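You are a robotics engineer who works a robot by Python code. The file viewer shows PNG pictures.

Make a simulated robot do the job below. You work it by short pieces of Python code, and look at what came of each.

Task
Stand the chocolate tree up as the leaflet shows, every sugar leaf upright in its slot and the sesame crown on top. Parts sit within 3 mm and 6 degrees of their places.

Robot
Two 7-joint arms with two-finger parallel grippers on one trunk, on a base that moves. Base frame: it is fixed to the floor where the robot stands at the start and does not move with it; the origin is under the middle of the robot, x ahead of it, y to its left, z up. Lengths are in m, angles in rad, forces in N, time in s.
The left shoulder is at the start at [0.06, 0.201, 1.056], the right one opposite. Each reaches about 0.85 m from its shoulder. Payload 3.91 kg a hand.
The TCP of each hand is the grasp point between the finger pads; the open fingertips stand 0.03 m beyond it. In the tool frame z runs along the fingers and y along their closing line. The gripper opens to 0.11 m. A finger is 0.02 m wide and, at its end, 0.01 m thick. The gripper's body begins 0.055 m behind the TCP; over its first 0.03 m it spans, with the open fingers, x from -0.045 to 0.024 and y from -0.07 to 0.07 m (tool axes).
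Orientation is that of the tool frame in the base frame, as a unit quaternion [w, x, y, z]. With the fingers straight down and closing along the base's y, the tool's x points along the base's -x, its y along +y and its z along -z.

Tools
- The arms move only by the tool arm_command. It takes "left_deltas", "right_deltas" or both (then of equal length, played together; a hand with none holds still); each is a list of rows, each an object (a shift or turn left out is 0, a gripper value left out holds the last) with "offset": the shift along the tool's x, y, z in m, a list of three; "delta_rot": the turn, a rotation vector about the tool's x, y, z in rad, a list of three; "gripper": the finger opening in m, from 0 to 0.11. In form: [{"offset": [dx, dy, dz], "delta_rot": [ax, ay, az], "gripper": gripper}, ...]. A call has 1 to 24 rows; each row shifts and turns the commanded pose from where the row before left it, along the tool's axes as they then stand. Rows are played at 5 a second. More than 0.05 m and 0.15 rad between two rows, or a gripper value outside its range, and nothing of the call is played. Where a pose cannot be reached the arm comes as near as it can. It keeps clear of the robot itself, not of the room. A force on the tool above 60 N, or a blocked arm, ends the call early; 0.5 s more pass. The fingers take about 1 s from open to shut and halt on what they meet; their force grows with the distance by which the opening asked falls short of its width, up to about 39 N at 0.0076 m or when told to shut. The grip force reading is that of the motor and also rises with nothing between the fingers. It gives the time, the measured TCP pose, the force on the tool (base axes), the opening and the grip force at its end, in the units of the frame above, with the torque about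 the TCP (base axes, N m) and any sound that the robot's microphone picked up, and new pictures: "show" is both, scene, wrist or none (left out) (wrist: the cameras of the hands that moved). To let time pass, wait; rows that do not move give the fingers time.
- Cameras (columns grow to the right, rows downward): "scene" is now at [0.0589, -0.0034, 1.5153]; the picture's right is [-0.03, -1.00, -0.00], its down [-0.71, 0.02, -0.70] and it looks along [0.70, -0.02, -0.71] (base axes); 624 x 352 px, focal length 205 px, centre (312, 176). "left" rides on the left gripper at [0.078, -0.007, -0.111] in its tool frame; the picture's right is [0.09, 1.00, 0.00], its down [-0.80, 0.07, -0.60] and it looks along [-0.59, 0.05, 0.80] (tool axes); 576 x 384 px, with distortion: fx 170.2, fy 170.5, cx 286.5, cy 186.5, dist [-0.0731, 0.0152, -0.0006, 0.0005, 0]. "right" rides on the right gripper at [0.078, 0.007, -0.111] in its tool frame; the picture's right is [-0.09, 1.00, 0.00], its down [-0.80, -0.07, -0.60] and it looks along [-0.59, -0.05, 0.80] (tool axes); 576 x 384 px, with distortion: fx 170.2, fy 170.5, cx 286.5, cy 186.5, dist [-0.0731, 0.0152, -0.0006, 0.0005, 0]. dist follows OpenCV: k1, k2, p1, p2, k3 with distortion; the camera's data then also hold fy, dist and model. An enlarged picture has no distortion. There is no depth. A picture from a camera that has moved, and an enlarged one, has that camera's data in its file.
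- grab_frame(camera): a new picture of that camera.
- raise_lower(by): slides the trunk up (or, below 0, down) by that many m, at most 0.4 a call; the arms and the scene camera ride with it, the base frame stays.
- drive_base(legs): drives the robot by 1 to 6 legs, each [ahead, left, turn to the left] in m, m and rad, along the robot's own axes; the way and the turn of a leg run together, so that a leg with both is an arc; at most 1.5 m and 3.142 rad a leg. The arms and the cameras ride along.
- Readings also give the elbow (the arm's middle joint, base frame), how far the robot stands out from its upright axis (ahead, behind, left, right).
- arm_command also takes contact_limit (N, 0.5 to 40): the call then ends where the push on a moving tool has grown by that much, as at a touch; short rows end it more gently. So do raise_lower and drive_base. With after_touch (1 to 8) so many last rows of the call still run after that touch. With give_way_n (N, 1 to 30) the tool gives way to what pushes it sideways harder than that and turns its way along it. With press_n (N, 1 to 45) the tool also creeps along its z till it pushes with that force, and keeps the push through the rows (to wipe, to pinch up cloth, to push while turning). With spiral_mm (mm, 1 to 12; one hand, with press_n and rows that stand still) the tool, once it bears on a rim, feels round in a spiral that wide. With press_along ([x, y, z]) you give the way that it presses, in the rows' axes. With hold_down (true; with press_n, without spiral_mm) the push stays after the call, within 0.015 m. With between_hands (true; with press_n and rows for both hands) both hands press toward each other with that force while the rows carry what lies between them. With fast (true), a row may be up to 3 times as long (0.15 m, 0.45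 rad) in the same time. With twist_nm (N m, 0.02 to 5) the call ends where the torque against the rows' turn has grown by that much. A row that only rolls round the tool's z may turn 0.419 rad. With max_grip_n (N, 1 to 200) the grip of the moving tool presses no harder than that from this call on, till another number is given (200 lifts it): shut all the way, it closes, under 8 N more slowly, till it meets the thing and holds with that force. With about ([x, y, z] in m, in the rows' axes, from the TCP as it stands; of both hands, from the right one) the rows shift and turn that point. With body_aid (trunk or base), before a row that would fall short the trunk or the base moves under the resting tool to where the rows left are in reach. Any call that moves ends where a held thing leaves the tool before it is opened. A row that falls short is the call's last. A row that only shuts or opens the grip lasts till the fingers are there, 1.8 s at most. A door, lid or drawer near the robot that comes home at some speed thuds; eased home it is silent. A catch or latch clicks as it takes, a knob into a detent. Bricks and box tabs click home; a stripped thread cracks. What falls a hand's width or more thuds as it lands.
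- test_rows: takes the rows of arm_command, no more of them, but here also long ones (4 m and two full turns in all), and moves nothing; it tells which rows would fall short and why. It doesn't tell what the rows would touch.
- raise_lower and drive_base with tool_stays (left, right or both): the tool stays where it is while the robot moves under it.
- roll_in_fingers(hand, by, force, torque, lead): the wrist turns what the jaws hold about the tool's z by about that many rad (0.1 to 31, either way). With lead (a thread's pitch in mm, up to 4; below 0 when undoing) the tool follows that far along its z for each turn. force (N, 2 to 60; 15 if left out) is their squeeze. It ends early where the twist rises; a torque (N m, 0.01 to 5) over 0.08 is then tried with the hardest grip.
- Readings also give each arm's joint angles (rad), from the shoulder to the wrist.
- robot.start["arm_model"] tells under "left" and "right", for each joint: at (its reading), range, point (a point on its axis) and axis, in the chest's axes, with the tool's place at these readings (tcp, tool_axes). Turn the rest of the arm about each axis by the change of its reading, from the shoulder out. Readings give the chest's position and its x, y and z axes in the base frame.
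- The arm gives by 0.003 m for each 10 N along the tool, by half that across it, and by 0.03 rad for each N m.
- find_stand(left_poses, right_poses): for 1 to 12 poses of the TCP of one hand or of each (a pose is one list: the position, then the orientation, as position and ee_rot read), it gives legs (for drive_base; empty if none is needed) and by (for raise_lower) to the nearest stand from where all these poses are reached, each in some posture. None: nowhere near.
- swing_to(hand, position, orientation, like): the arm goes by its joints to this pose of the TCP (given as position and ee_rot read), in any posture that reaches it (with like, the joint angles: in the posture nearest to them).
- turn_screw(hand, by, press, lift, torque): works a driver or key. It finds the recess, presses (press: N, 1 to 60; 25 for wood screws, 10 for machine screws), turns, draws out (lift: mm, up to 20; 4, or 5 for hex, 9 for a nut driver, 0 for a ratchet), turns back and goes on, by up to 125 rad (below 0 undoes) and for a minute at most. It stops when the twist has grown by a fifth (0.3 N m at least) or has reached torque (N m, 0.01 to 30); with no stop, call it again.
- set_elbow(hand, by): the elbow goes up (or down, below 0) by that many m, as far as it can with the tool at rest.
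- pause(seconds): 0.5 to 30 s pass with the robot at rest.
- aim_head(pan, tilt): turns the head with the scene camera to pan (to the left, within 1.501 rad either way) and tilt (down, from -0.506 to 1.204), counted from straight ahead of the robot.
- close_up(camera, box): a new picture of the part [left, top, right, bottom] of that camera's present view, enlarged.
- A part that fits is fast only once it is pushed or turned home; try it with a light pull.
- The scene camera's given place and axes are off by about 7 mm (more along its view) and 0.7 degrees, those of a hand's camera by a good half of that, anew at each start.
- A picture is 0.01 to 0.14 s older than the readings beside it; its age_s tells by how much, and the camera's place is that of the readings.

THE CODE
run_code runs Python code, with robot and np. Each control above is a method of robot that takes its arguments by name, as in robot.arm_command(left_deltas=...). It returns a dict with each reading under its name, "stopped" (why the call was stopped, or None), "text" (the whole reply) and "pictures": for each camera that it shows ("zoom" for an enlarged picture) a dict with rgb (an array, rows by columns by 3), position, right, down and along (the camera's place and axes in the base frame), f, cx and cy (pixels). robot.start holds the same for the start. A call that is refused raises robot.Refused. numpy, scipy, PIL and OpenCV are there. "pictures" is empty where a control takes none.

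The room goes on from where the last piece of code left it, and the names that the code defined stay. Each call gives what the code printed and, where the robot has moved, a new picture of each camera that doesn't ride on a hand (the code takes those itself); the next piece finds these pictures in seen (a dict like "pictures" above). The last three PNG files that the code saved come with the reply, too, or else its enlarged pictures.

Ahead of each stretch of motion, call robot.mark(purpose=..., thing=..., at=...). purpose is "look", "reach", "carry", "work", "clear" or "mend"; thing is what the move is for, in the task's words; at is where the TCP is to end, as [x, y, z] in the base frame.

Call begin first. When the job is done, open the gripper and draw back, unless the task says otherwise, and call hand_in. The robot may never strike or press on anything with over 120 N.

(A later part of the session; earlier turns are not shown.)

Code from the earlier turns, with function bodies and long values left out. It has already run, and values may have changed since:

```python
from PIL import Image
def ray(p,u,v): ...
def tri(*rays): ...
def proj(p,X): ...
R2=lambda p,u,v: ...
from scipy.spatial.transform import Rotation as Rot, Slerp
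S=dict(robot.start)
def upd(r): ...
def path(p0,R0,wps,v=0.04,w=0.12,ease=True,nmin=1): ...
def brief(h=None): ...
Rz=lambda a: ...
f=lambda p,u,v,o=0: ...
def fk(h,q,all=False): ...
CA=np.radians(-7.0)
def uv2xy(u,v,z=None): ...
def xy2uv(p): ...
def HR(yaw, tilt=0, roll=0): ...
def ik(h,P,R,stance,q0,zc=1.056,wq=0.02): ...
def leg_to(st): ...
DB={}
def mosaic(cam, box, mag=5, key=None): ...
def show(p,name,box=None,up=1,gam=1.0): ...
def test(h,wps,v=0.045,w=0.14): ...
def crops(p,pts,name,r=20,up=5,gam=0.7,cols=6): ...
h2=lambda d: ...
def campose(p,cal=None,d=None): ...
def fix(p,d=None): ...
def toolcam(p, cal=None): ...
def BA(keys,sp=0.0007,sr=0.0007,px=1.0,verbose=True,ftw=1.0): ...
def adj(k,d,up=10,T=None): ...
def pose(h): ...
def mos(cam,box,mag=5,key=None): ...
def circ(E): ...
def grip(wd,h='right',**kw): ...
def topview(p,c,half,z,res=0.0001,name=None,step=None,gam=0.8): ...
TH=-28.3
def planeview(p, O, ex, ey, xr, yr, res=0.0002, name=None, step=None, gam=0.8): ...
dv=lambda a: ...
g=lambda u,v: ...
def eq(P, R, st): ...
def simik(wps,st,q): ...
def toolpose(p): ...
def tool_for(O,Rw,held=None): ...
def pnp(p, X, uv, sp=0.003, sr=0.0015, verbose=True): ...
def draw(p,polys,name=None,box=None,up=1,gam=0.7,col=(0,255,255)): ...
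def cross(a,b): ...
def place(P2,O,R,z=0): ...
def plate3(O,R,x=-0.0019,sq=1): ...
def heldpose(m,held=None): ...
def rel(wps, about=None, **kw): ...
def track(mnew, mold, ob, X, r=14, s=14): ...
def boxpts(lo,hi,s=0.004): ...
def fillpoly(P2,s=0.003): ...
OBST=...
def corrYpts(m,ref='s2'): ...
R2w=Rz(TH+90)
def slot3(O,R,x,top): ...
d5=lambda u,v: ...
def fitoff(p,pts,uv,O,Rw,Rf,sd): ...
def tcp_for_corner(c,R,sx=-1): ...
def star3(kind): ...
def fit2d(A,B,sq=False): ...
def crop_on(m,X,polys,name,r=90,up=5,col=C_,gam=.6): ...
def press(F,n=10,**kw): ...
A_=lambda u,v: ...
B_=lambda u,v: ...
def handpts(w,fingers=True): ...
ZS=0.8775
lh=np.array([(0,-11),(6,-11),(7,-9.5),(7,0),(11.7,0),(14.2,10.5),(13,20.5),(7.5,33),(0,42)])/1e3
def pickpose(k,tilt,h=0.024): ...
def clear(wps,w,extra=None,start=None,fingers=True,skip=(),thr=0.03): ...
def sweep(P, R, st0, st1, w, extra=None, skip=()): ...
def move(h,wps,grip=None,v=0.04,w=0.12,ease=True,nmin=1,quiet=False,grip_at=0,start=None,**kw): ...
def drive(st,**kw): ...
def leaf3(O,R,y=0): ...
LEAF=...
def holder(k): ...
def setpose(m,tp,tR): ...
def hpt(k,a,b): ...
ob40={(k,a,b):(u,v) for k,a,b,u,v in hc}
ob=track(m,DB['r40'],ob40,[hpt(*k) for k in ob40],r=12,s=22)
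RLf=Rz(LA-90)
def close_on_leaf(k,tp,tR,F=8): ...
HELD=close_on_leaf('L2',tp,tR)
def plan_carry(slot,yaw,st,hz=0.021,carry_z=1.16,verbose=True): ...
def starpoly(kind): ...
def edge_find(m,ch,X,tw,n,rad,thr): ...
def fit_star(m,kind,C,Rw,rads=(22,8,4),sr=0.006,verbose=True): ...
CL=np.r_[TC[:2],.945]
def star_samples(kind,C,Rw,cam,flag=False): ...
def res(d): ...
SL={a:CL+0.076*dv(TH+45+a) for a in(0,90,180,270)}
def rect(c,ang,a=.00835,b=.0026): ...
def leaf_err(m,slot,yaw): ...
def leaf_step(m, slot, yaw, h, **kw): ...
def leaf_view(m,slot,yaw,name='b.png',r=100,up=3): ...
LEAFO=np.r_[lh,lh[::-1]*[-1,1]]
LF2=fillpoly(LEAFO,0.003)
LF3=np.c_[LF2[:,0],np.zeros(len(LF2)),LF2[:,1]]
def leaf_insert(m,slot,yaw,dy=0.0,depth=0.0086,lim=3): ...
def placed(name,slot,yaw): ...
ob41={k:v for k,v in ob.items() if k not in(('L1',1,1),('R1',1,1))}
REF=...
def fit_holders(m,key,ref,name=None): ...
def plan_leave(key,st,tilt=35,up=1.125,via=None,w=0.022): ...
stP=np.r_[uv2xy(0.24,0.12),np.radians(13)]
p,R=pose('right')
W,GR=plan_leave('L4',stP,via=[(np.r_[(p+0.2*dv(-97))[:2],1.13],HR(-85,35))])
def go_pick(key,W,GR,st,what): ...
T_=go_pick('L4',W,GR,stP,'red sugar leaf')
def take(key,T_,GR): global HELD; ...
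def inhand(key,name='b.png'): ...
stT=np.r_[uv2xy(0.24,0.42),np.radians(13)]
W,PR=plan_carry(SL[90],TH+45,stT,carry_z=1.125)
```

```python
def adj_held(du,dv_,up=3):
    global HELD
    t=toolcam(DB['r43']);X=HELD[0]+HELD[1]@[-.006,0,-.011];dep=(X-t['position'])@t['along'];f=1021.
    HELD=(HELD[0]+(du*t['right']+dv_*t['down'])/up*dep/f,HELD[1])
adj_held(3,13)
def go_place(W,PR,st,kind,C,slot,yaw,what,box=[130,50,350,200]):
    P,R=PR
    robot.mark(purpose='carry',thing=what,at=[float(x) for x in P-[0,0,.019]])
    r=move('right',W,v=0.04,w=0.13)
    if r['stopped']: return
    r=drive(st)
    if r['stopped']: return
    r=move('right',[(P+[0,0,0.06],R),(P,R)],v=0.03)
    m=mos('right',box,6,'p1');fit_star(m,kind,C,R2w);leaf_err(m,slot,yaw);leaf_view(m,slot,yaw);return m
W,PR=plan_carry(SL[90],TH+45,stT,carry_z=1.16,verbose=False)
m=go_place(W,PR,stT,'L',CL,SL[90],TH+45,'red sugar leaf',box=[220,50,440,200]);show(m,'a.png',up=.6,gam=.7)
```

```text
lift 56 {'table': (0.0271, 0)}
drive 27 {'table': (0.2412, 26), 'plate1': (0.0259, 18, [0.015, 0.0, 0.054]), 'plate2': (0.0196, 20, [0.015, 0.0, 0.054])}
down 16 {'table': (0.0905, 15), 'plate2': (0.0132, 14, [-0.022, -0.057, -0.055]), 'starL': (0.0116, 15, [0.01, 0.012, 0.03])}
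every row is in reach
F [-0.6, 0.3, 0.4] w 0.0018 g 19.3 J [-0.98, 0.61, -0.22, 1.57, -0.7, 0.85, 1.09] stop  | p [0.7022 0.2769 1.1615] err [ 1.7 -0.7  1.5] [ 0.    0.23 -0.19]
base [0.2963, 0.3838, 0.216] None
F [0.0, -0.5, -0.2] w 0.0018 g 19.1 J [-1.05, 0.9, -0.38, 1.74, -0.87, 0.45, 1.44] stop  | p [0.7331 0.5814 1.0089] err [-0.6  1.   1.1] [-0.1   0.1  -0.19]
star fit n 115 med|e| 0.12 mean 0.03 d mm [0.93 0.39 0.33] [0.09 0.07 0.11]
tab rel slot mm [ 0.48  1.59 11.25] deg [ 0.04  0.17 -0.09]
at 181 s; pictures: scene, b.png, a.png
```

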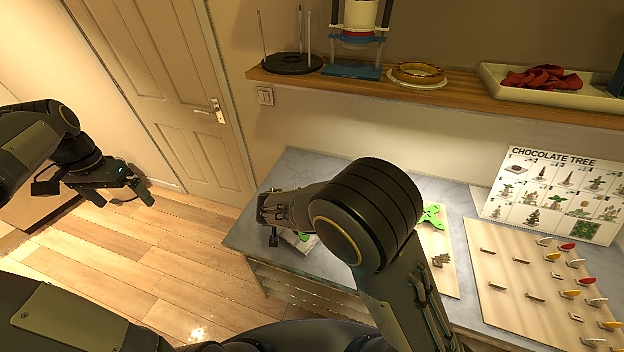

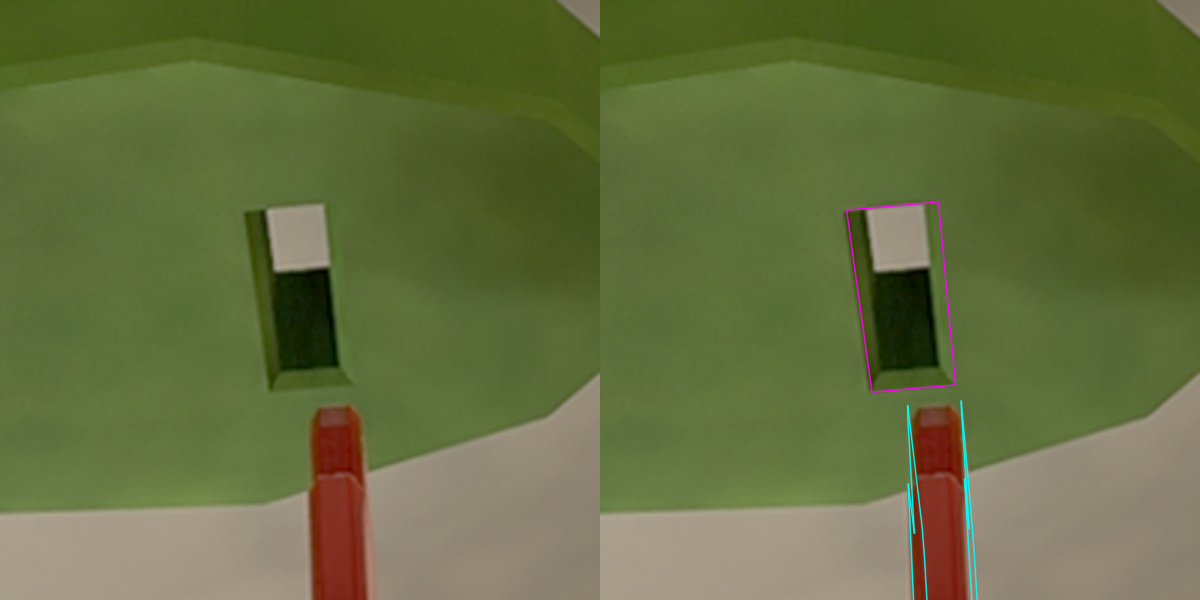

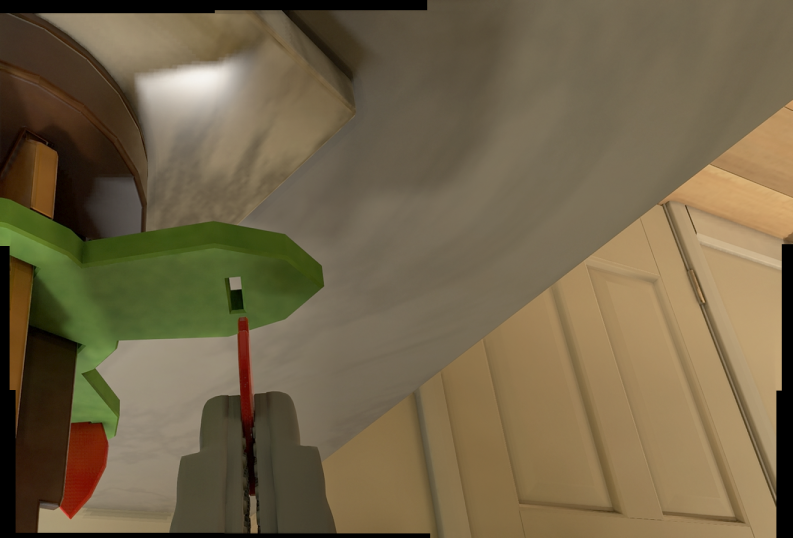

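```python
def starbox(C):
    p,R=pose('right');return [130,50,350,200] if (R.T@(C-p))[1]<0 else [220,50,440,200]
def look(kind,C,slot,yaw,key='p1',view=True):
    m=mos('right',starbox(C),6,key);fit_star(m,kind,C,R2w);leaf_err(m,slot,yaw)
    if view: leaf_view(m,slot,yaw)
    return m
def leaf_step(m,slot,yaw,h,**kw):
    O,Rw=heldpose(m);tab=O+Rw@[0,0,-.011];dR=Rot.from_matrix(Rz(yaw)@Rw.T).as_rotvec()
    dR=np.where(np.abs(dR)>np.radians(0.7),dR*0.7,0)
    return rel([(slot+[0,0,h]-tab,dR)],about=tab,v=0.004,**kw)
m=look('L',CL,SL[90],TH+45,view=False)
r=leaf_step(m,SL[90],TH+45,0.0025)
m=look('L',CL,SL[90],TH+45)
```

```text
star fit n 215 med|e| 0.16 mean 0.05 d mm [ 0.93  0.64 -0.  ] [ 0.05 -0.    0.07]
tab rel slot mm [ 0.66  1.64 11.06] deg [-0.02  0.11 -0.13]
F [-0.3, 0.1, -0.1] w 0.0018 g 18.7 J [-1.06, 0.92, -0.4, 1.75, -0.88, 0.42, 1.46] stop  | p [0.7345 0.5798 1.0002] err [ 1.6  0.2 -0.1] [-0.11 -0.03 -0.1 ]
star fit n 219 med|e| 0.13 mean 0.03 d mm [ 0.24 -0.11  0.62] [0.11 0.04 0.13]
tab rel slot mm [ 0.68 -0.7   2.9 ] deg [-0.07  0.15 -0.16]
at 183 s; pictures: scene, b.png
```

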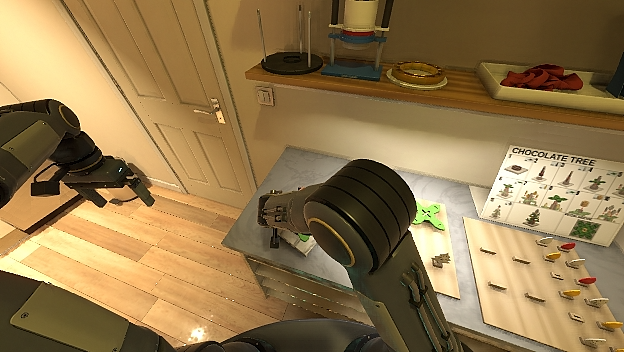

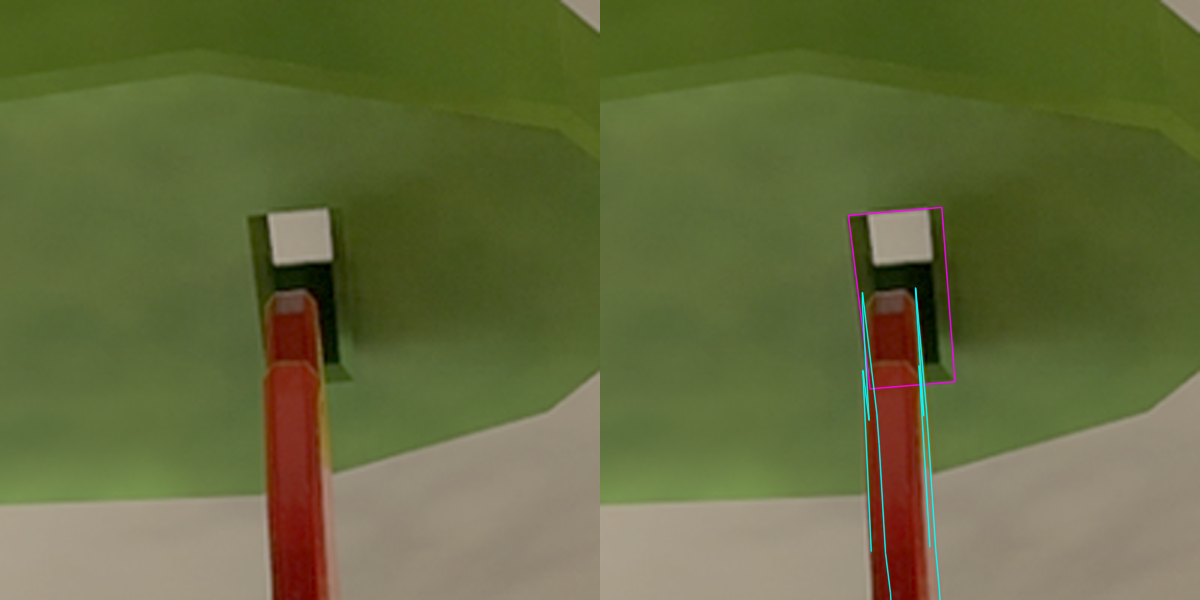

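```python
r=leaf_insert(m,SL[90],TH+45)
m=look('L',CL,SL[90],TH+45)
```

```text
F [0.4, -0.1, 1.2] w 0.0018 g 19.1 J [-1.08, 0.95, -0.42, 1.76, -0.89, 0.39, 1.5] stop  | p [0.7324 0.5799 0.9878] err [-1.3 -0.4 -0.9] [0.03 0.04 0.2 ]
star fit n 219 med|e| 0.13 mean -0.0 d mm [0.98 2.54 1.34] [ 0.06  0.03 -0.75]
tab rel slot mm [ 0.03  0.17 -8.73] deg [-0.08  0.17 -0.84]
at 184 s; pictures: scene, b.png
```

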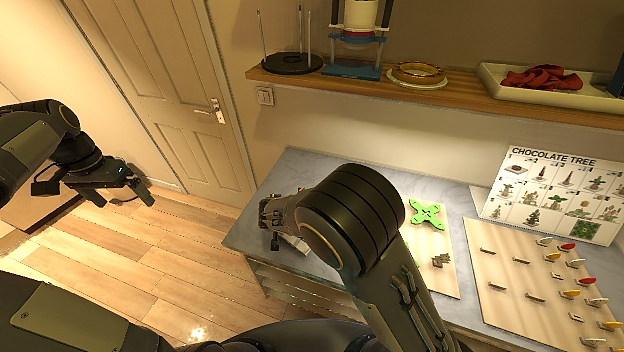

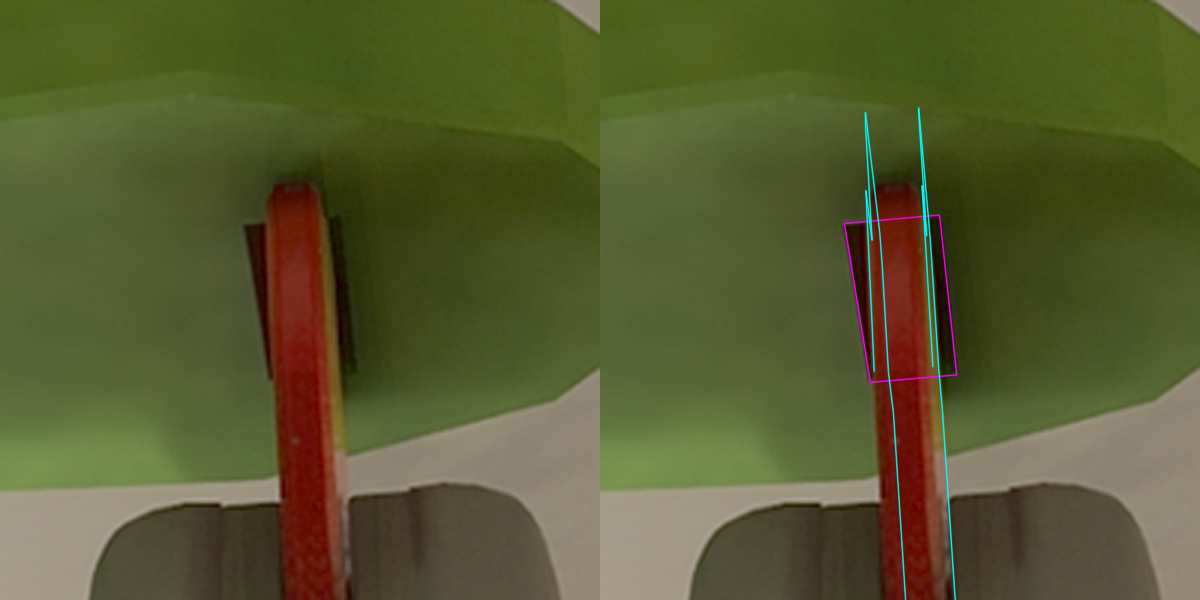

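```python
def release(name,kind,C,slot,yaw,what):
    robot.mark(purpose='clear',thing=what,at=[float(x) for x in pose('right')[0]+[0,0,.1]])
    r=upd(robot.arm_command(right_deltas=[{'gripper':0.014 if kind!='S' else 0.011}]))
    m=mos('right',starbox(C),6,'rel');fit_star(m,kind,C,R2w);placed(name,slot,yaw)
    c=proj(m,slot+[0,0,.018]).astype(int);O=slot+[0,0,.002]
    draw(m,[leaf3(O,Rz(yaw),.0015),leaf3(O,Rz(yaw),-.0015)],'c.png',box=[c[0]-150,c[1]-190,c[0]+150,c[1]+190],up=1.8,gam=.7)
release('redB','L',CL,SL[90],TH+45,'red sugar leaf')
p,R=pose('right')
W,GR=plan_leave('R4',stP,up=1.15,via=[(np.r_[(p+0.22*dv(-97))[:2],1.15],HR(-30,35))])
```

```text
star fit n 220 med|e| 0.14 mean -0.01 d mm [1.08 2.56 0.75] [ 0.07  0.02 -0.75]
leave 74 {'redB': (0.0067, 0, [-0.004, 0.007, 0.03]), 'table': (0.0916, 0), 'plate2': (0.0244, 3, [-0.022, -0.051, -0.055])}
drive 26 {'table': (0.1232, 0)}
down 10 {'table': (0.0232, 9), 'lfR4': (0.011, 7, [0.004, -0.011, 0.03])}
every row is in reach
at 185 s; pictures: scene, c.png
```

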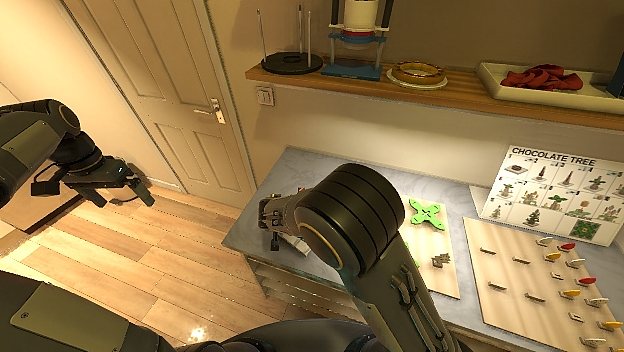

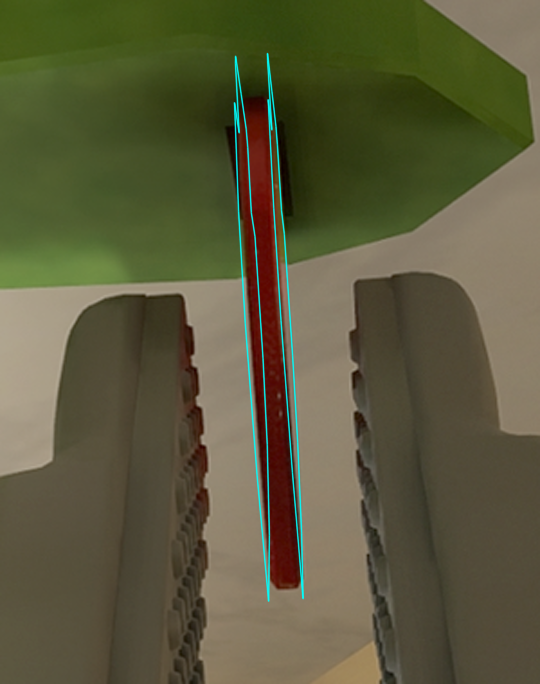

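```python
T_=go_pick('R4',W,GR,stP,'red sugar leaf')
```

```text
F [-0.2, -0.9, 0.8] w 0.0219 g 0.0 J [-0.0, 0.59, -0.86, 1.62, -0.6, 0.77, 1.68] stop  | p [ 0.7735 -0.1099  1.0177] err [ 0.5 -1.7 -1.8] [0.25 0.03 0.12]
base [0.2505, 0.0875, 0.227] None
F [1.1, 0.1, 0.6] w 0.0219 g 0.1 J [0.06, 0.72, -0.85, 1.64, -0.57, 0.62, 1.75] stop  | p [ 0.7359 -0.3975  0.9593] err [ 1.  -0.7  1.8] [ 0.34  0.05 -0.05]
holders n 5 rms 0.6 d [ 0.45 -1.37 -4.13] [0.01 0.02 0.06]
tool vs plan [ 1.82  1.83 35.62] [-0.13  0.34  0.01]
at 195 s; pictures: scene, a.png
```

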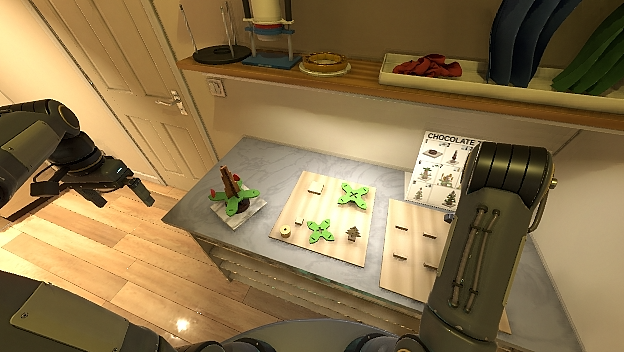

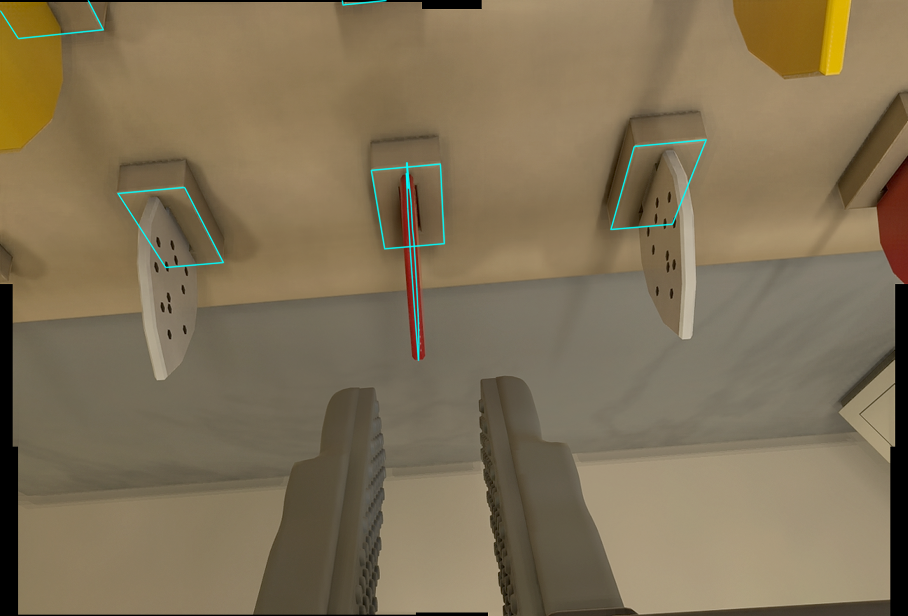

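```python
take('R4',T_,GR)
m=DB['loR4'];draw(m,[holder(k) for k in('R3','R4','R5')],'a.png',gam=.7,box=[100,330,1200,620]);
stT=np.r_[uv2xy(0.24,0.30),np.radians(13)]
W,PR=plan_carry(SL[270],TH+45,stT,carry_z=1.06)
```

```text
F [-0.4, 1.0, 0.8] w 0.0219 g 0.2 J [0.08, 0.82, -0.86, 1.66, -0.57, 0.54, 1.81] stop  | p [ 0.7332 -0.395   0.9218] err [-1.7  1.8  2.3] [-0.28 -0.02 -0.04]
holders n 7 rms 0.3 d [ 0.95 -1.17 -1.35] [0.02 0.04 0.07]
tool vs plan [-0.54 -0.75  0.91] [ 0.01 -0.26  0.03]
grip w 0.0022 g 8.8 F [0.6, -0.2, -1.0]
F [-0.5, 0.0, -0.1] w 0.0022 g 8.5 J [0.05, 0.76, -0.87, 1.66, -0.57, 0.59, 1.78] stop  | p [ 0.7333 -0.3952  0.9463] err [-0.8 -0.3 -0.5] [ 0.02 -0.03 -0.07]
lift 57 {'table': (0.0264, 0)}
drive 17 {'table': (0.1401, 16)}
down 8 {'table': (0.0917, 7), 'plate1': (0.0137, 6, [-0.022, 0.057, -0.055]), 'starL': (0.0127, 7, [0.01, -0.006, 0.03])}
every row is in reach
   [-0.55  0.26 -0.94  1.96 -0.97  0.76  1.63] e 0.000 m 0.69 [ 0.45 -0.09] 1.38
   [-0.83  0.66 -0.22  1.58 -0.73  0.71  1.03] e 0.000 m 1.08 [0.47 0.05] 1.36
   [-0.86  0.78 -0.31  1.67 -0.82  0.51  1.18] e 0.000 m 0.98 [0.48 0.08] 1.34
at 200 s; pictures: scene, b.png, a.png
```

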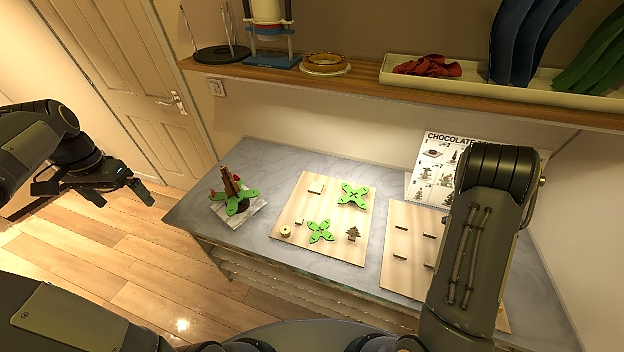

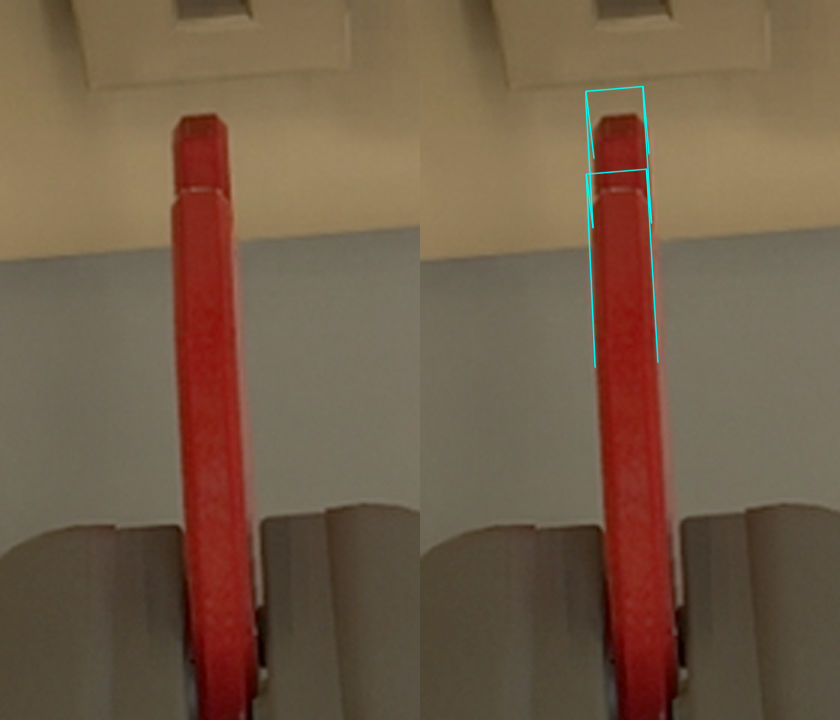

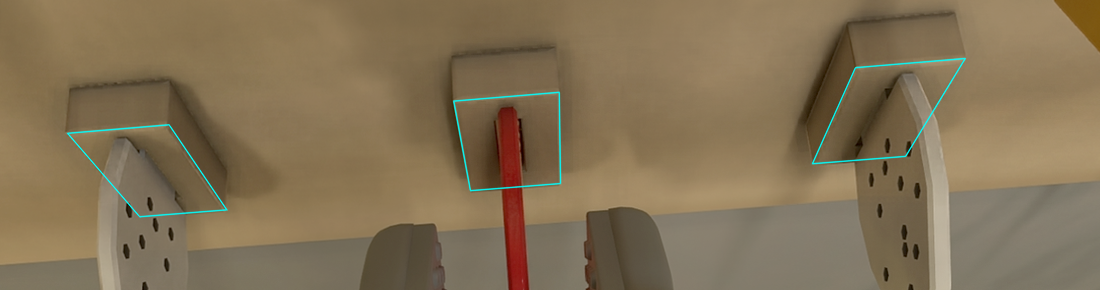

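```python
adj_held(5,23);HELD=(HELD[0]+HELD[1]@[-.00022,0,.00014],HELD[1])
def take(key,T_,GR):
    global HELD
    G,Rg=GR
    r=move('right',[(G+[0,0,0.02],Rg),(G,Rg)],start=T_,v=0.014,contact_limit=5)
    if r['stopped']: return
    m=mos('right',[190,70,400,215],6,'lo'+key);tp,tR=fit_holders(m,key,'lo')
    e=RLf.T@(tp-G)*1e3;print('tool vs plan',e.round(2),np.degrees(RLf.T@Rot.from_matrix(tR@Rg.T).as_rotvec()).round(2))
    if np.abs(e).max()>3: print('too far off');return
    HELD=close_on_leaf(key,tp,tR)
    m=mos('right',[190,70,400,215],6,'cl'+key);tp,tR=fit_holders(m,key,'lo')
    o=tR.T@(np.r_[LEAF[key][:2],ZS]-tp);print('moved while closing',((o-HELD[0])*1e3).round(2));o[1]=-0.0001;HELD=(o,HELD[1])
    r=rel([[0,0,0.025]],v=0.008,contact_limit=6)
    OBST.pop('lf'+key,None);return inhand('in'+key)
def go_place(W,PR,st,kind,C,slot,yaw,what):
    P,R=PR
    robot.mark(purpose='carry',thing=what,at=[float(x) for x in P-[0,0,.019]])
    r=move('right',W,v=0.04,w=0.13)
    if r['stopped']: return
    r=drive(st)
    if r['stopped']: return
    r=move('right',[(P+[0,0,0.04],R),(P,R)],v=0.03)
    m=look(kind,C,slot,yaw,view=False);leaf_view(m,slot,yaw,'a.png')
    O,Rw=heldpose(m)
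    if np.linalg.norm((O-slot)[:2])>0.005 or abs(O[2]-slot[2]-0.021)>0.005: print('off');return m
    r=leaf_step(m,slot,yaw,0.0027)
    return look(kind,C,slot,yaw)
W,PR=plan_carry(SL[270],TH+45,stT,carry_z=1.06,verbose=False)
m=go_place(W,PR,stT,'L',CL,SL[270],TH+45,'red sugar leaf')
```

```text
lift 57 {'table': (0.0277, 0)}
drive 17 {'table': (0.1413, 0)}
down 8 {'table': (0.0904, 7), 'plate1': (0.0139, 6, [-0.022, 0.057, -0.055]), 'starL': (0.0115, 7, [0.01, -0.006, 0.03])}
every row is in reach
F [-0.5, 0.0, 0.2] w 0.0022 g 8.8 J [-0.86, 0.76, -0.3, 1.66, -0.81, 0.53, 1.17] stop  | p [0.7528 0.2546 1.0584] err [ 0.3  0.9 -1.6] [-0.01 -0.06 -0.29]
base [0.2727, 0.271, 0.223] None
F [-0.1, -0.1, -0.2] w 0.0022 g 9.1 J [-0.89, 0.88, -0.39, 1.7, -0.87, 0.39, 1.28] stop  | p [0.7766 0.4342 1.0066] err [-0.2 -0.3 -1. ] [-0.32 -0.1   0.15]
star fit n 186 med|e| 0.17 mean 0.02 d mm [-1.41  3.12  1.98] [ 0.06  0.01 -0.72]
tab rel slot mm [-0.76  1.18 10.98] deg [-0.28 -0.01 -0.57]
F [0.5, -0.3, -0.6] w 0.0022 g 8.4 J [-0.9, 0.9, -0.4, 1.71, -0.88, 0.37, 1.3] stop  | p [0.7779 0.4343 0.9993] err [0.2 1.  0.9] [ 0.04 -0.01  0.03]
star fit n 188 med|e| 0.16 mean -0.01 d mm [-1.86  2.17  1.58] [-0.01  0.05 -0.73]
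tab rel slot mm [-0.28  0.04  3.08] deg [-0.3   0.03 -0.55]
at 210 s; pictures: scene, a.png, b.png
```

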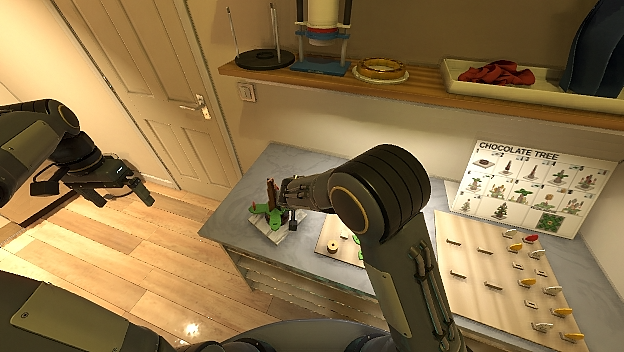

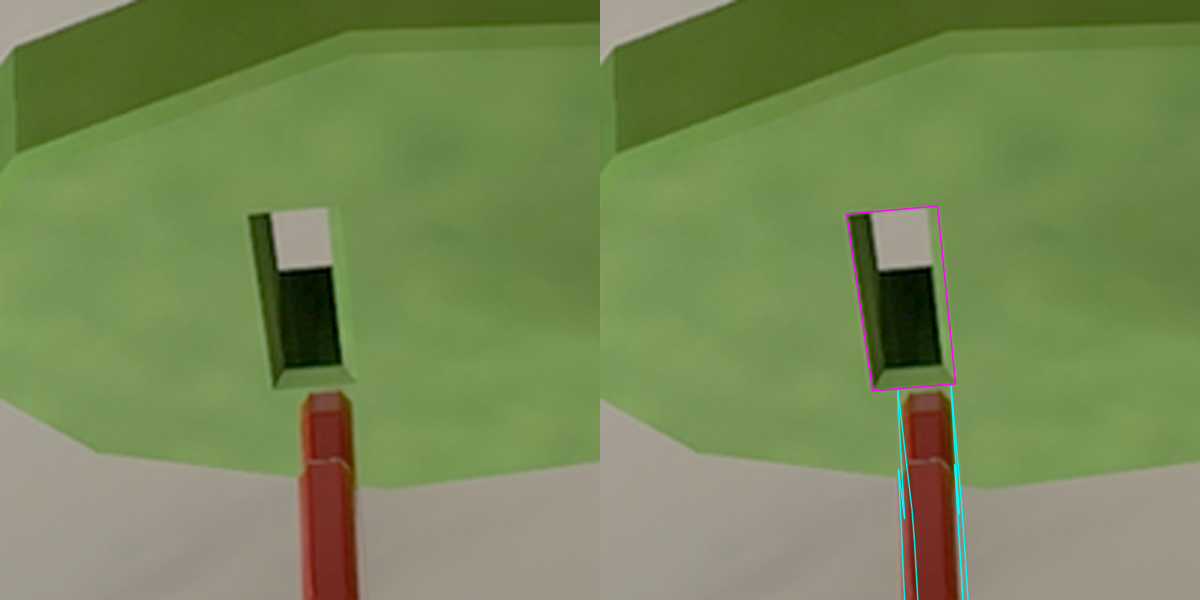

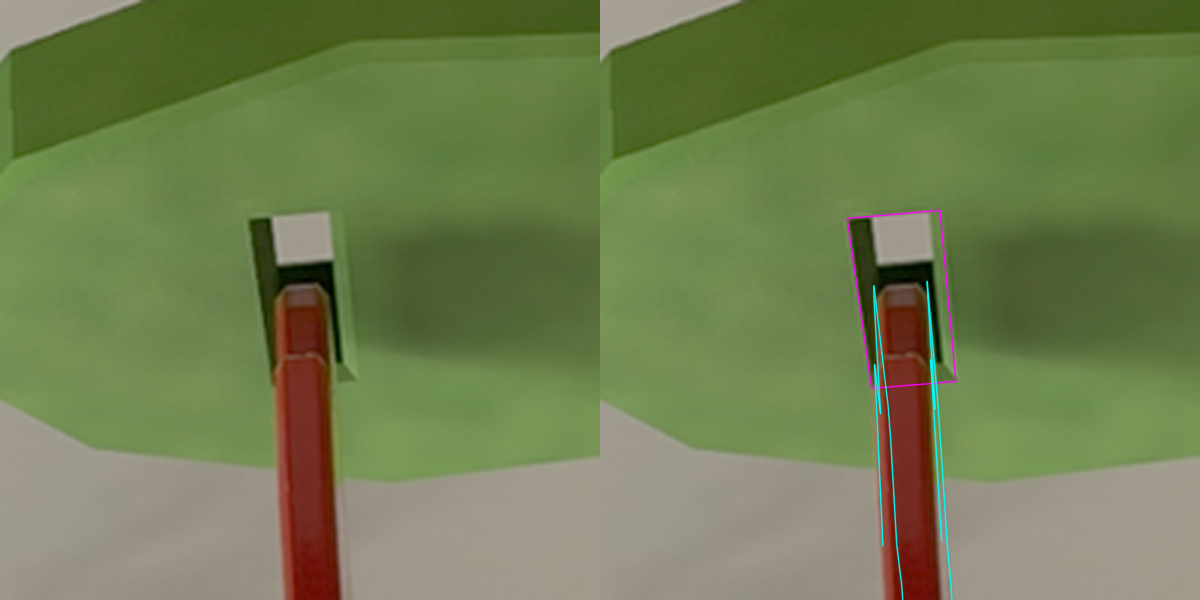

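```python
def finish_leaf(m,name,kind,C,slot,yaw,what):
    r=leaf_insert(m,slot,yaw)
    m=look(kind,C,slot,yaw);O,Rw=heldpose(m);dep=slot[2]-(O+Rw@[0,0,-.011])[2]
    if dep<0.0077 or r['stopped']: print('NOT SEATED',dep);return False
    release(name,kind,C,slot,yaw,what);return True
ok=finish_leaf(m,'redC','L',CL,SL[270],TH+45,'red sugar leaf')
ms=mos('scene',[440,130,624,250],4,'s15');show(ms,'a.png')
pa=DB['s0_all']
```

```text
F [0.1, 0.0, -0.1] w 0.0022 g 8.9 J [-0.9, 0.93, -0.42, 1.71, -0.88, 0.34, 1.33] stop  | p [0.7781 0.4355 0.989 ] err [-0.1  1.2  1.3] [-0.04  0.01 -0.03]
star fit n 182 med|e| 0.14 mean -0.04 d mm [-0.82  1.59  0.4 ] [ 0.06  0.11 -0.88]
tab rel slot mm [ 1.    0.03 -8.52] deg [-0.25  0.08 -0.72]
star fit n 182 med|e| 0.15 mean -0.05 d mm [-1.47  3.02  0.96] [ 0.05 -0.   -0.92]
at 212 s; pictures: scene, b.png, c.png, a.png
```

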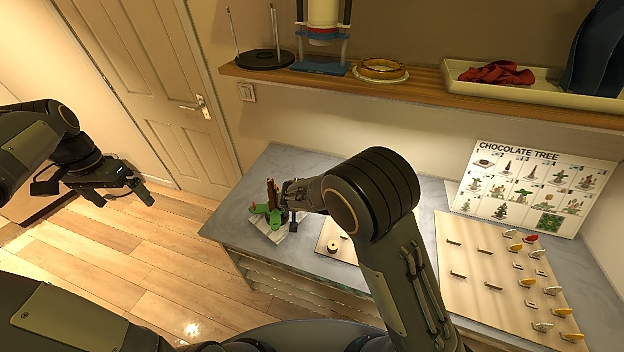

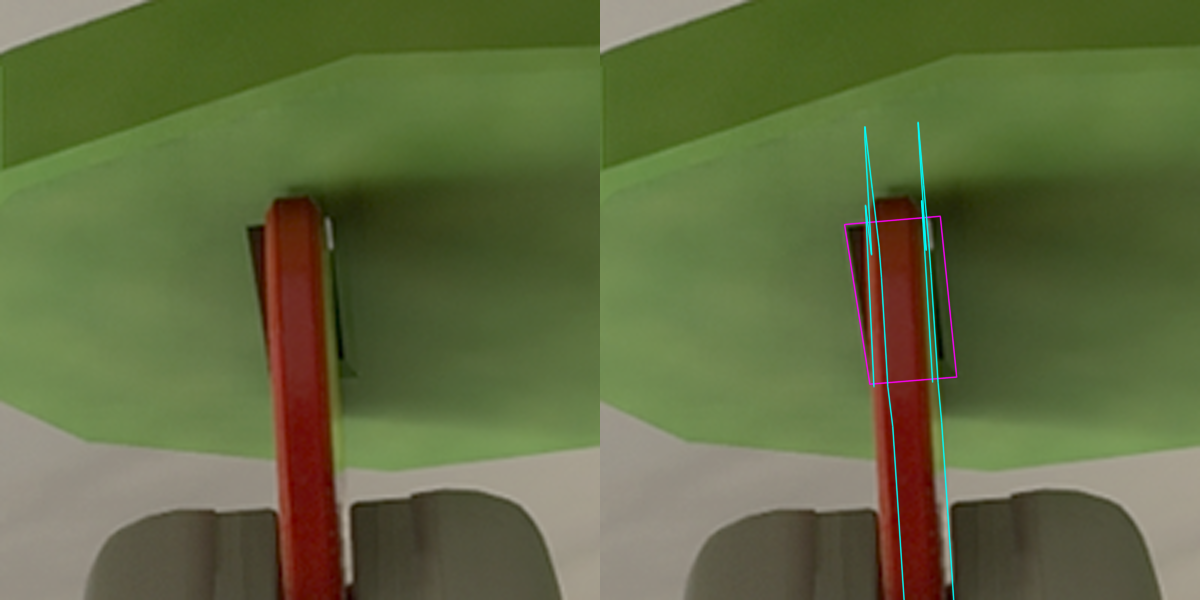

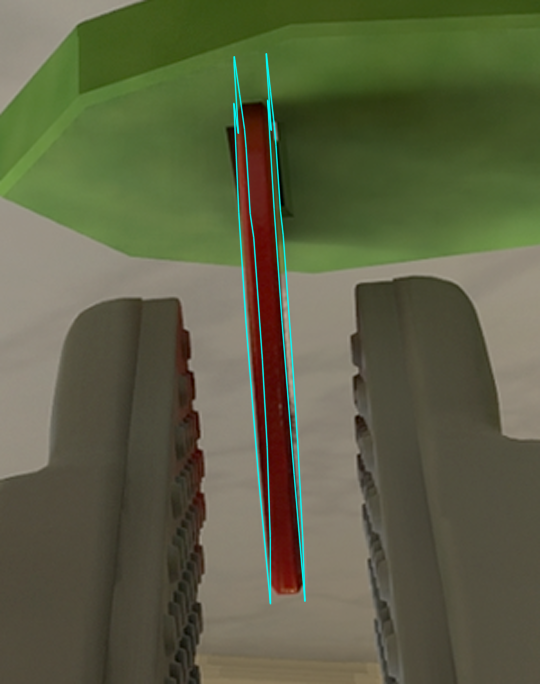

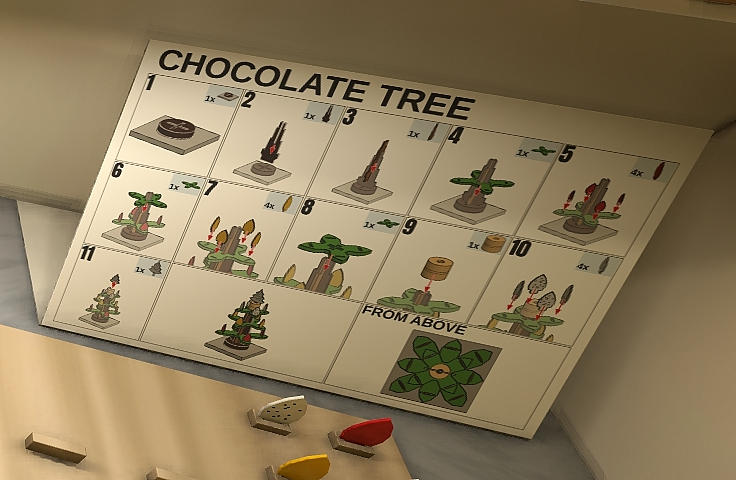

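```python
a=DB['s15'];b=DB['s0_all']
cs={}
for n,(u1,v1),(u2,v2) in [('TL',(150,40),(791,6)),('TR',(713,130),(1185,20)),('BL',(41,324),(767,281)),('BR',(531,438),(1133,299))]:
    cs[n],e=tri(ray(a,u1,v1),R2(b,u2,v2));print(n,cs[n],e)
show(b,'a.png',up=2 if b['rgb'].shape[1]<700 else 1,gam=.8);print(b['rgb'].shape)
```

```text
TL [ 1.0889 -0.2017  1.1269] [0.0007, 0.0007]
TR [ 1.0444 -0.6186  1.1256] [0.0003, 0.0003]
BL [ 0.9406 -0.1836  0.8688] [0.0005, 0.0005]
BR [ 0.8958 -0.6019  0.8671] [0.0004, 0.0004]
(352, 624, 3)
at 212 s; pictures: a.png
```

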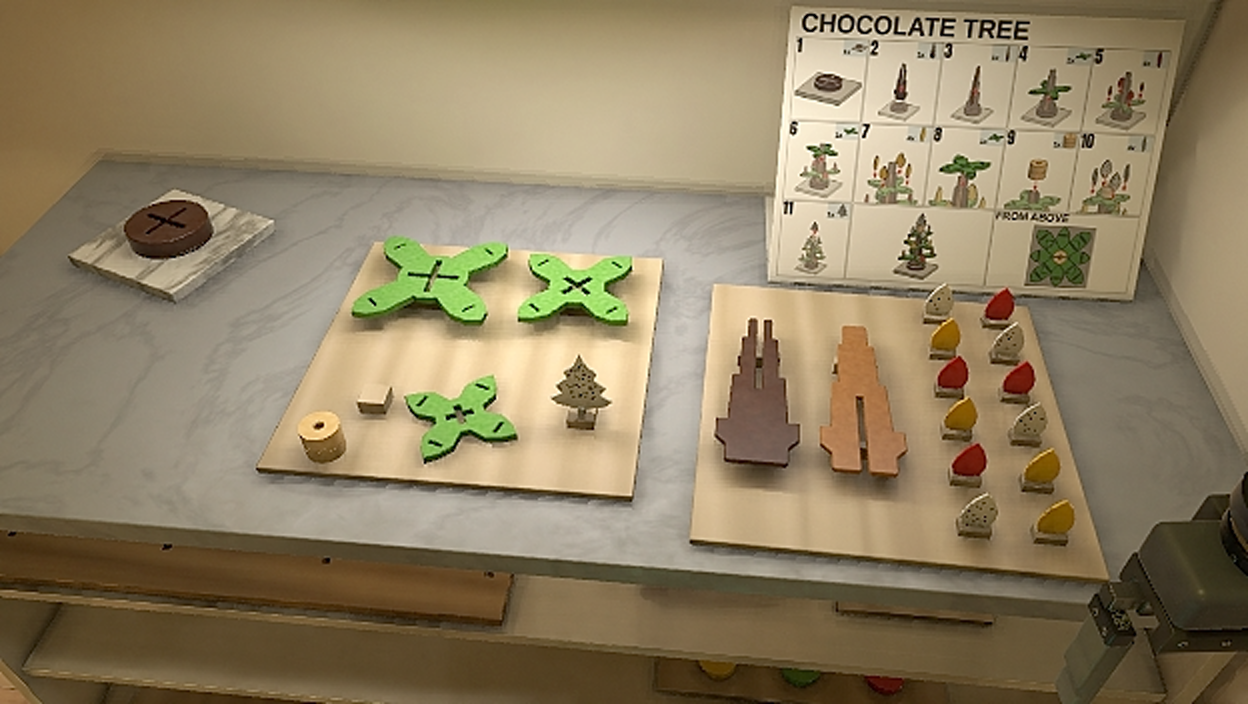

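```python
s_=np.linspace(0,1,80)[:,None,None];t_=np.linspace(0,1,60)[None,:,None]
OBST['leaflet']=((cs['BL']*(1-s_)+cs['BR']*s_)*(1-t_)+(cs['TL']*(1-s_)+cs['TR']*s_)*t_).reshape(-1,3)
brief('right')
W,GR=plan_leave('R6',stP,up=1.06)
print([ (w[0].round(3)) for w in W], GR[0])
print(Rot.from_matrix(W[-1][1]@W[0][1].T).as_rotvec()*57.3)
```

```text
right p [0.7788, 0.4342, 0.988] q [0.298, -0.139, 0.943, 0.046] F [-0.7, -0.2, 0.0] M [-0.02, -0.04, -0.02] w 0.0144 g 0.1 J [-0.901, 0.925, -0.422, 1.712, -0.883, 0.328, 1.33] el [0.5111, 0.2507, 1.3842]
t 212.2 stopped None base [0.2727, 0.2708, 0.223] chest [0.2747, 0.2709, 1.1184]
leave 64 {'redC': (0.0058, 1, [0.007, 0.007, 0.022]), 'starL': (0.015, 0, [0.01, -0.018, 0.027]), 'table': (0.0916, 0), 'plate1': (0.0211, 2, [-0.022, 0.051, -0.055]), 'shelf': (0.035, 61)}
drive 16 {'table': (0.1232, 0), 'shelf': (0.036, 0)}
down 10 {'table': (0.0232, 9), 'shelf': (0.036, 0), 'lfR6': (0.011, 7, [0.004, -0.011, 0.03])}
every row is in reach
[array([0.779, 0.434, 1.033]), array([0.779, 0.434, 1.06 ]), array([ 0.872, -0.236,  1.02 ])] [ 0.85367334 -0.41437932  0.91952134]
[ 1.54175716e-03  2.07690332e-01 -1.15540823e+02]
at 212 s; pictures: scene
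```

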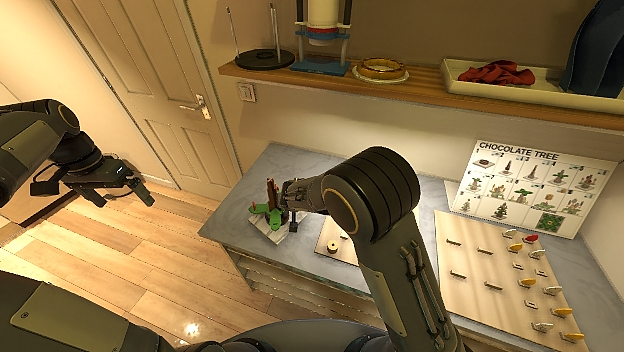

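```python
def armclear(wps,st,q,zc=None,verbose=True):
    zc=zc or S['chest position'][2];B=Rz(np.degrees(st[2]));c=np.array([st[0],st[1],zc]);p,R=wps[0];best=(9,)
    for P,Rr in wps[1:]:
        for a,b in path(p,R,[(P,Rr)],0.03,0.1,False):
            q,e,mg,el=ik('right',a,b,st,q,zc=zc,wq=0.05);pts=np.array(fk('right',q,True)[2])@B.T+c
            L=np.vstack([np.linspace(pts[i],pts[i+1],8) for i in range(2,len(pts)-1)])
            u=L[:,0]*np.cos(CA)+L[:,1]*np.sin(CA);d=np.hypot(np.maximum(0.89-u,0),np.maximum(np.maximum(1.295-L[:,2],L[:,2]-1.34),0))
            if d.min()<best[0]: best=(round(d.min(),3),L[d.argmin()].round(3),a.round(3))
        if verbose: print('  ',q.round(2),'e %.3f m %.2f'%(e,mg),[(round(float(xy2uv(x)[0]),2),round(float(x[2]),2)) for x in pts[3:]])
        p,R=P,Rr
    print('arm axis to shelf',best);return q
def plan_leave(key,st,tilt=35,up=1.125,via=None,w=0.022,pre=0.10):
    G,Rg=pickpose(key,tilt);Pq,Rq=eq(G+[0,0,pre],Rg,st);p,R=pose('right')
    W=[(p+[0,0,0.045],R)]+([(np.r_[p[:2],up],R)] if up>p[2]+0.05 else [])+(via or [])+[(Pq,Rq)]
    cur=S['robot x, y, heading'];print('leave',end=' ');clear(W,0.014);print('drive',end=' ');sweep(Pq,Rq,cur,st,w);print('down',end=' ');clear([(G,Rg)],w,start=(G+[0,0,pre],Rg));test('right',W+[eq(G,Rg,st)])
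    armclear([(p,R)]+W+[eq(G,Rg,st)],cur,np.array(S['right_joint angles']))
    return W,(G,Rg)
W,GR=plan_leave('R6',stP,up=1.06,pre=0.055)
```

```text
leave 64 {'redC': (0.0058, 1, [0.007, 0.007, 0.022]), 'starL': (0.015, 0, [0.01, -0.018, 0.027]), 'table': (0.0782, 63), 'plate1': (0.0167, 1, [-0.019, 0.057, -0.058])}
drive 16 {'table': (0.0782, 0), 'lfL6': (0.0261, 10, [0.01, 0.011, 0.03]), 'lfR6': (0.0273, 15, [0.01, -0.011, 0.03])}
down 6 {'lfR6': (0.011, 3, [0.004, -0.011, 0.03]), 'table': (0.0232, 5)}
every row is in reach
   [-0.86  0.82 -0.33  1.68 -0.83  0.46  1.2 ] e 0.000 m 0.97 [(0.48, 1.4), (0.52, 1.34), (0.61, 1.2), (0.65, 1.14)]
   [-0.84  0.76 -0.29  1.66 -0.8   0.53  1.14] e 0.000 m 1.00 [(0.48, 1.41), (0.52, 1.35), (0.61, 1.23), (0.65, 1.17)]
   [ 0.21  0.92 -0.75  1.09 -0.37  0.93  1.55] e 0.000 m 1.06 [(0.65, 1.29), (0.73, 1.24), (0.9, 1.14), (0.9, 1.09)]
   [ 0.25  1.02 -0.74  1.09 -0.36  0.85  1.61] e 0.000 m 1.04 [(0.67, 1.26), (0.74, 1.21), (0.9, 1.09), (0.9, 1.03)]
arm axis to shelf (np.float64(0.127), array([ 0.822, -0.077,  1.186]), array([ 0.872, -0.236,  0.975]))
at 212 s; pictures: scene
```

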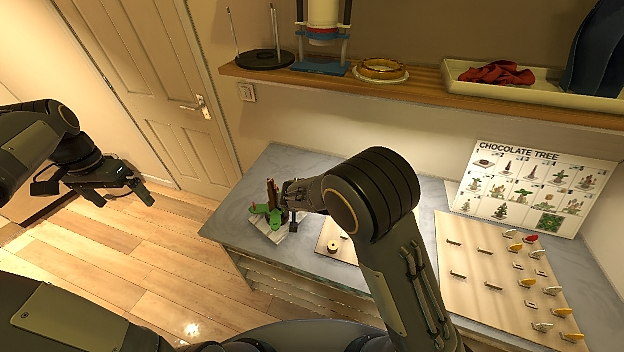

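```python
W,GR=plan_leave('R6',stP,up=1.06,pre=0.07)
T_=go_pick('R6',W,GR,stP,'red sugar leaf')
```

```text
leave 64 {'redC': (0.0058, 1, [0.007, 0.007, 0.022]), 'starL': (0.015, 0, [0.01, -0.018, 0.027]), 'table': (0.0916, 0), 'plate1': (0.0212, 2, [-0.022, 0.054, -0.058])}
drive 16 {'table': (0.0932, 0)}
down 7 {'table': (0.0232, 6), 'lfR6': (0.011, 4, [0.007, -0.011, 0.027])}
every row is in reach
   [-0.86  0.82 -0.33  1.68 -0.83  0.46  1.2 ] e 0.000 m 0.97 [(0.48, 1.4), (0.52, 1.34), (0.61, 1.2), (0.65, 1.14)]
   [-0.84  0.76 -0.29  1.66 -0.8   0.53  1.14] e 0.000 m 1.00 [(0.48, 1.41), (0.52, 1.35), (0.61, 1.23), (0.65, 1.17)]
   [ 0.2   0.9  -0.76  1.09 -0.37  0.96  1.54] e 0.000 m 1.05 [(0.65, 1.3), (0.73, 1.25), (0.9, 1.16), (0.9, 1.1)]
   [ 0.25  1.02 -0.74  1.09 -0.35  0.85  1.6 ] e 0.000 m 1.04 [(0.67, 1.26), (0.74, 1.21), (0.9, 1.09), (0.9, 1.03)]
arm axis to shelf (np.float64(0.117), array([ 0.821, -0.077,  1.199]), array([ 0.872, -0.236,  0.99 ]))
F [-1.6, 0.0, -0.5] w 0.0223 g 0.1 J [0.17, 0.88, -0.79, 1.13, -0.36, 0.94, 1.54] stop  | p [ 0.8679 -0.2334  0.9914] err [-3.6  2.3  1.9] [-0.24  0.24 -0.18]
base [0.2527, 0.0888, 0.232] None
F [0.2, -0.4, 0.0] w 0.0223 g 0.2 J [0.21, 0.95, -0.78, 1.12, -0.35, 0.89, 1.56] stop  | p [ 0.8532 -0.4148  0.9584] err [-0.5 -0.4  0.9] [-0.31  0.22 -0.21]
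holders n 2 rms 0.26 d [ 0.52  0.02 -2.46] [0.02 0.01 0.03]
tool vs plan [ 0.36  0.11 36.37] [-0.19 -0.32 -0.18]
at 220 s; pictures: scene, a.png
```

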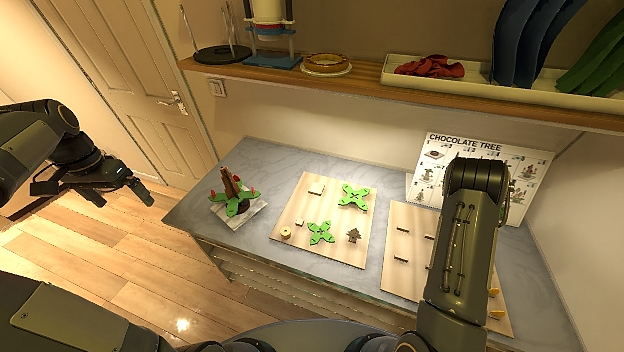

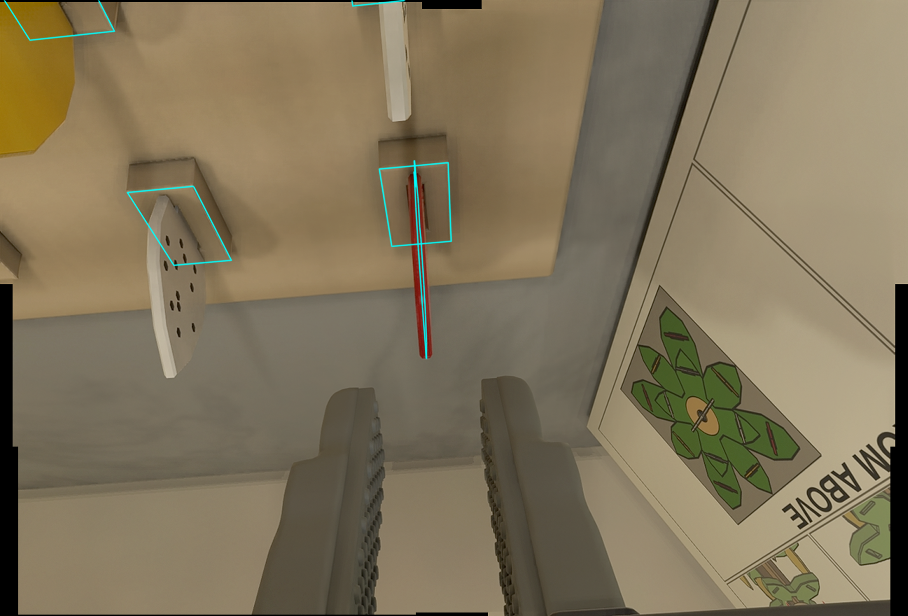

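```python
ml=mos('right',[330,60,576,384],5,'leaflet_close')
ex=cs['BR']-cs['BL'];Lx=np.linalg.norm(ex);ex/=Lx;ey=cs['TL']-cs['BL'];ey-=ex*(ey@ex);Ly=np.linalg.norm(ey);ey/=Ly;print(Lx,Ly)
planeview(ml,cs['BL'],ex,ey,(0.27,0.39),(0.0,0.10),res=0.00012,name='a.png')
planeview(ml,cs['BL'],ex,ey,(0.0,0.42),(0.0,0.30),res=0.0003,name='b.png')
```

```text
0.4206956381993994 0.298219316975026
at 220 s; pictures: a.png, b.png
```

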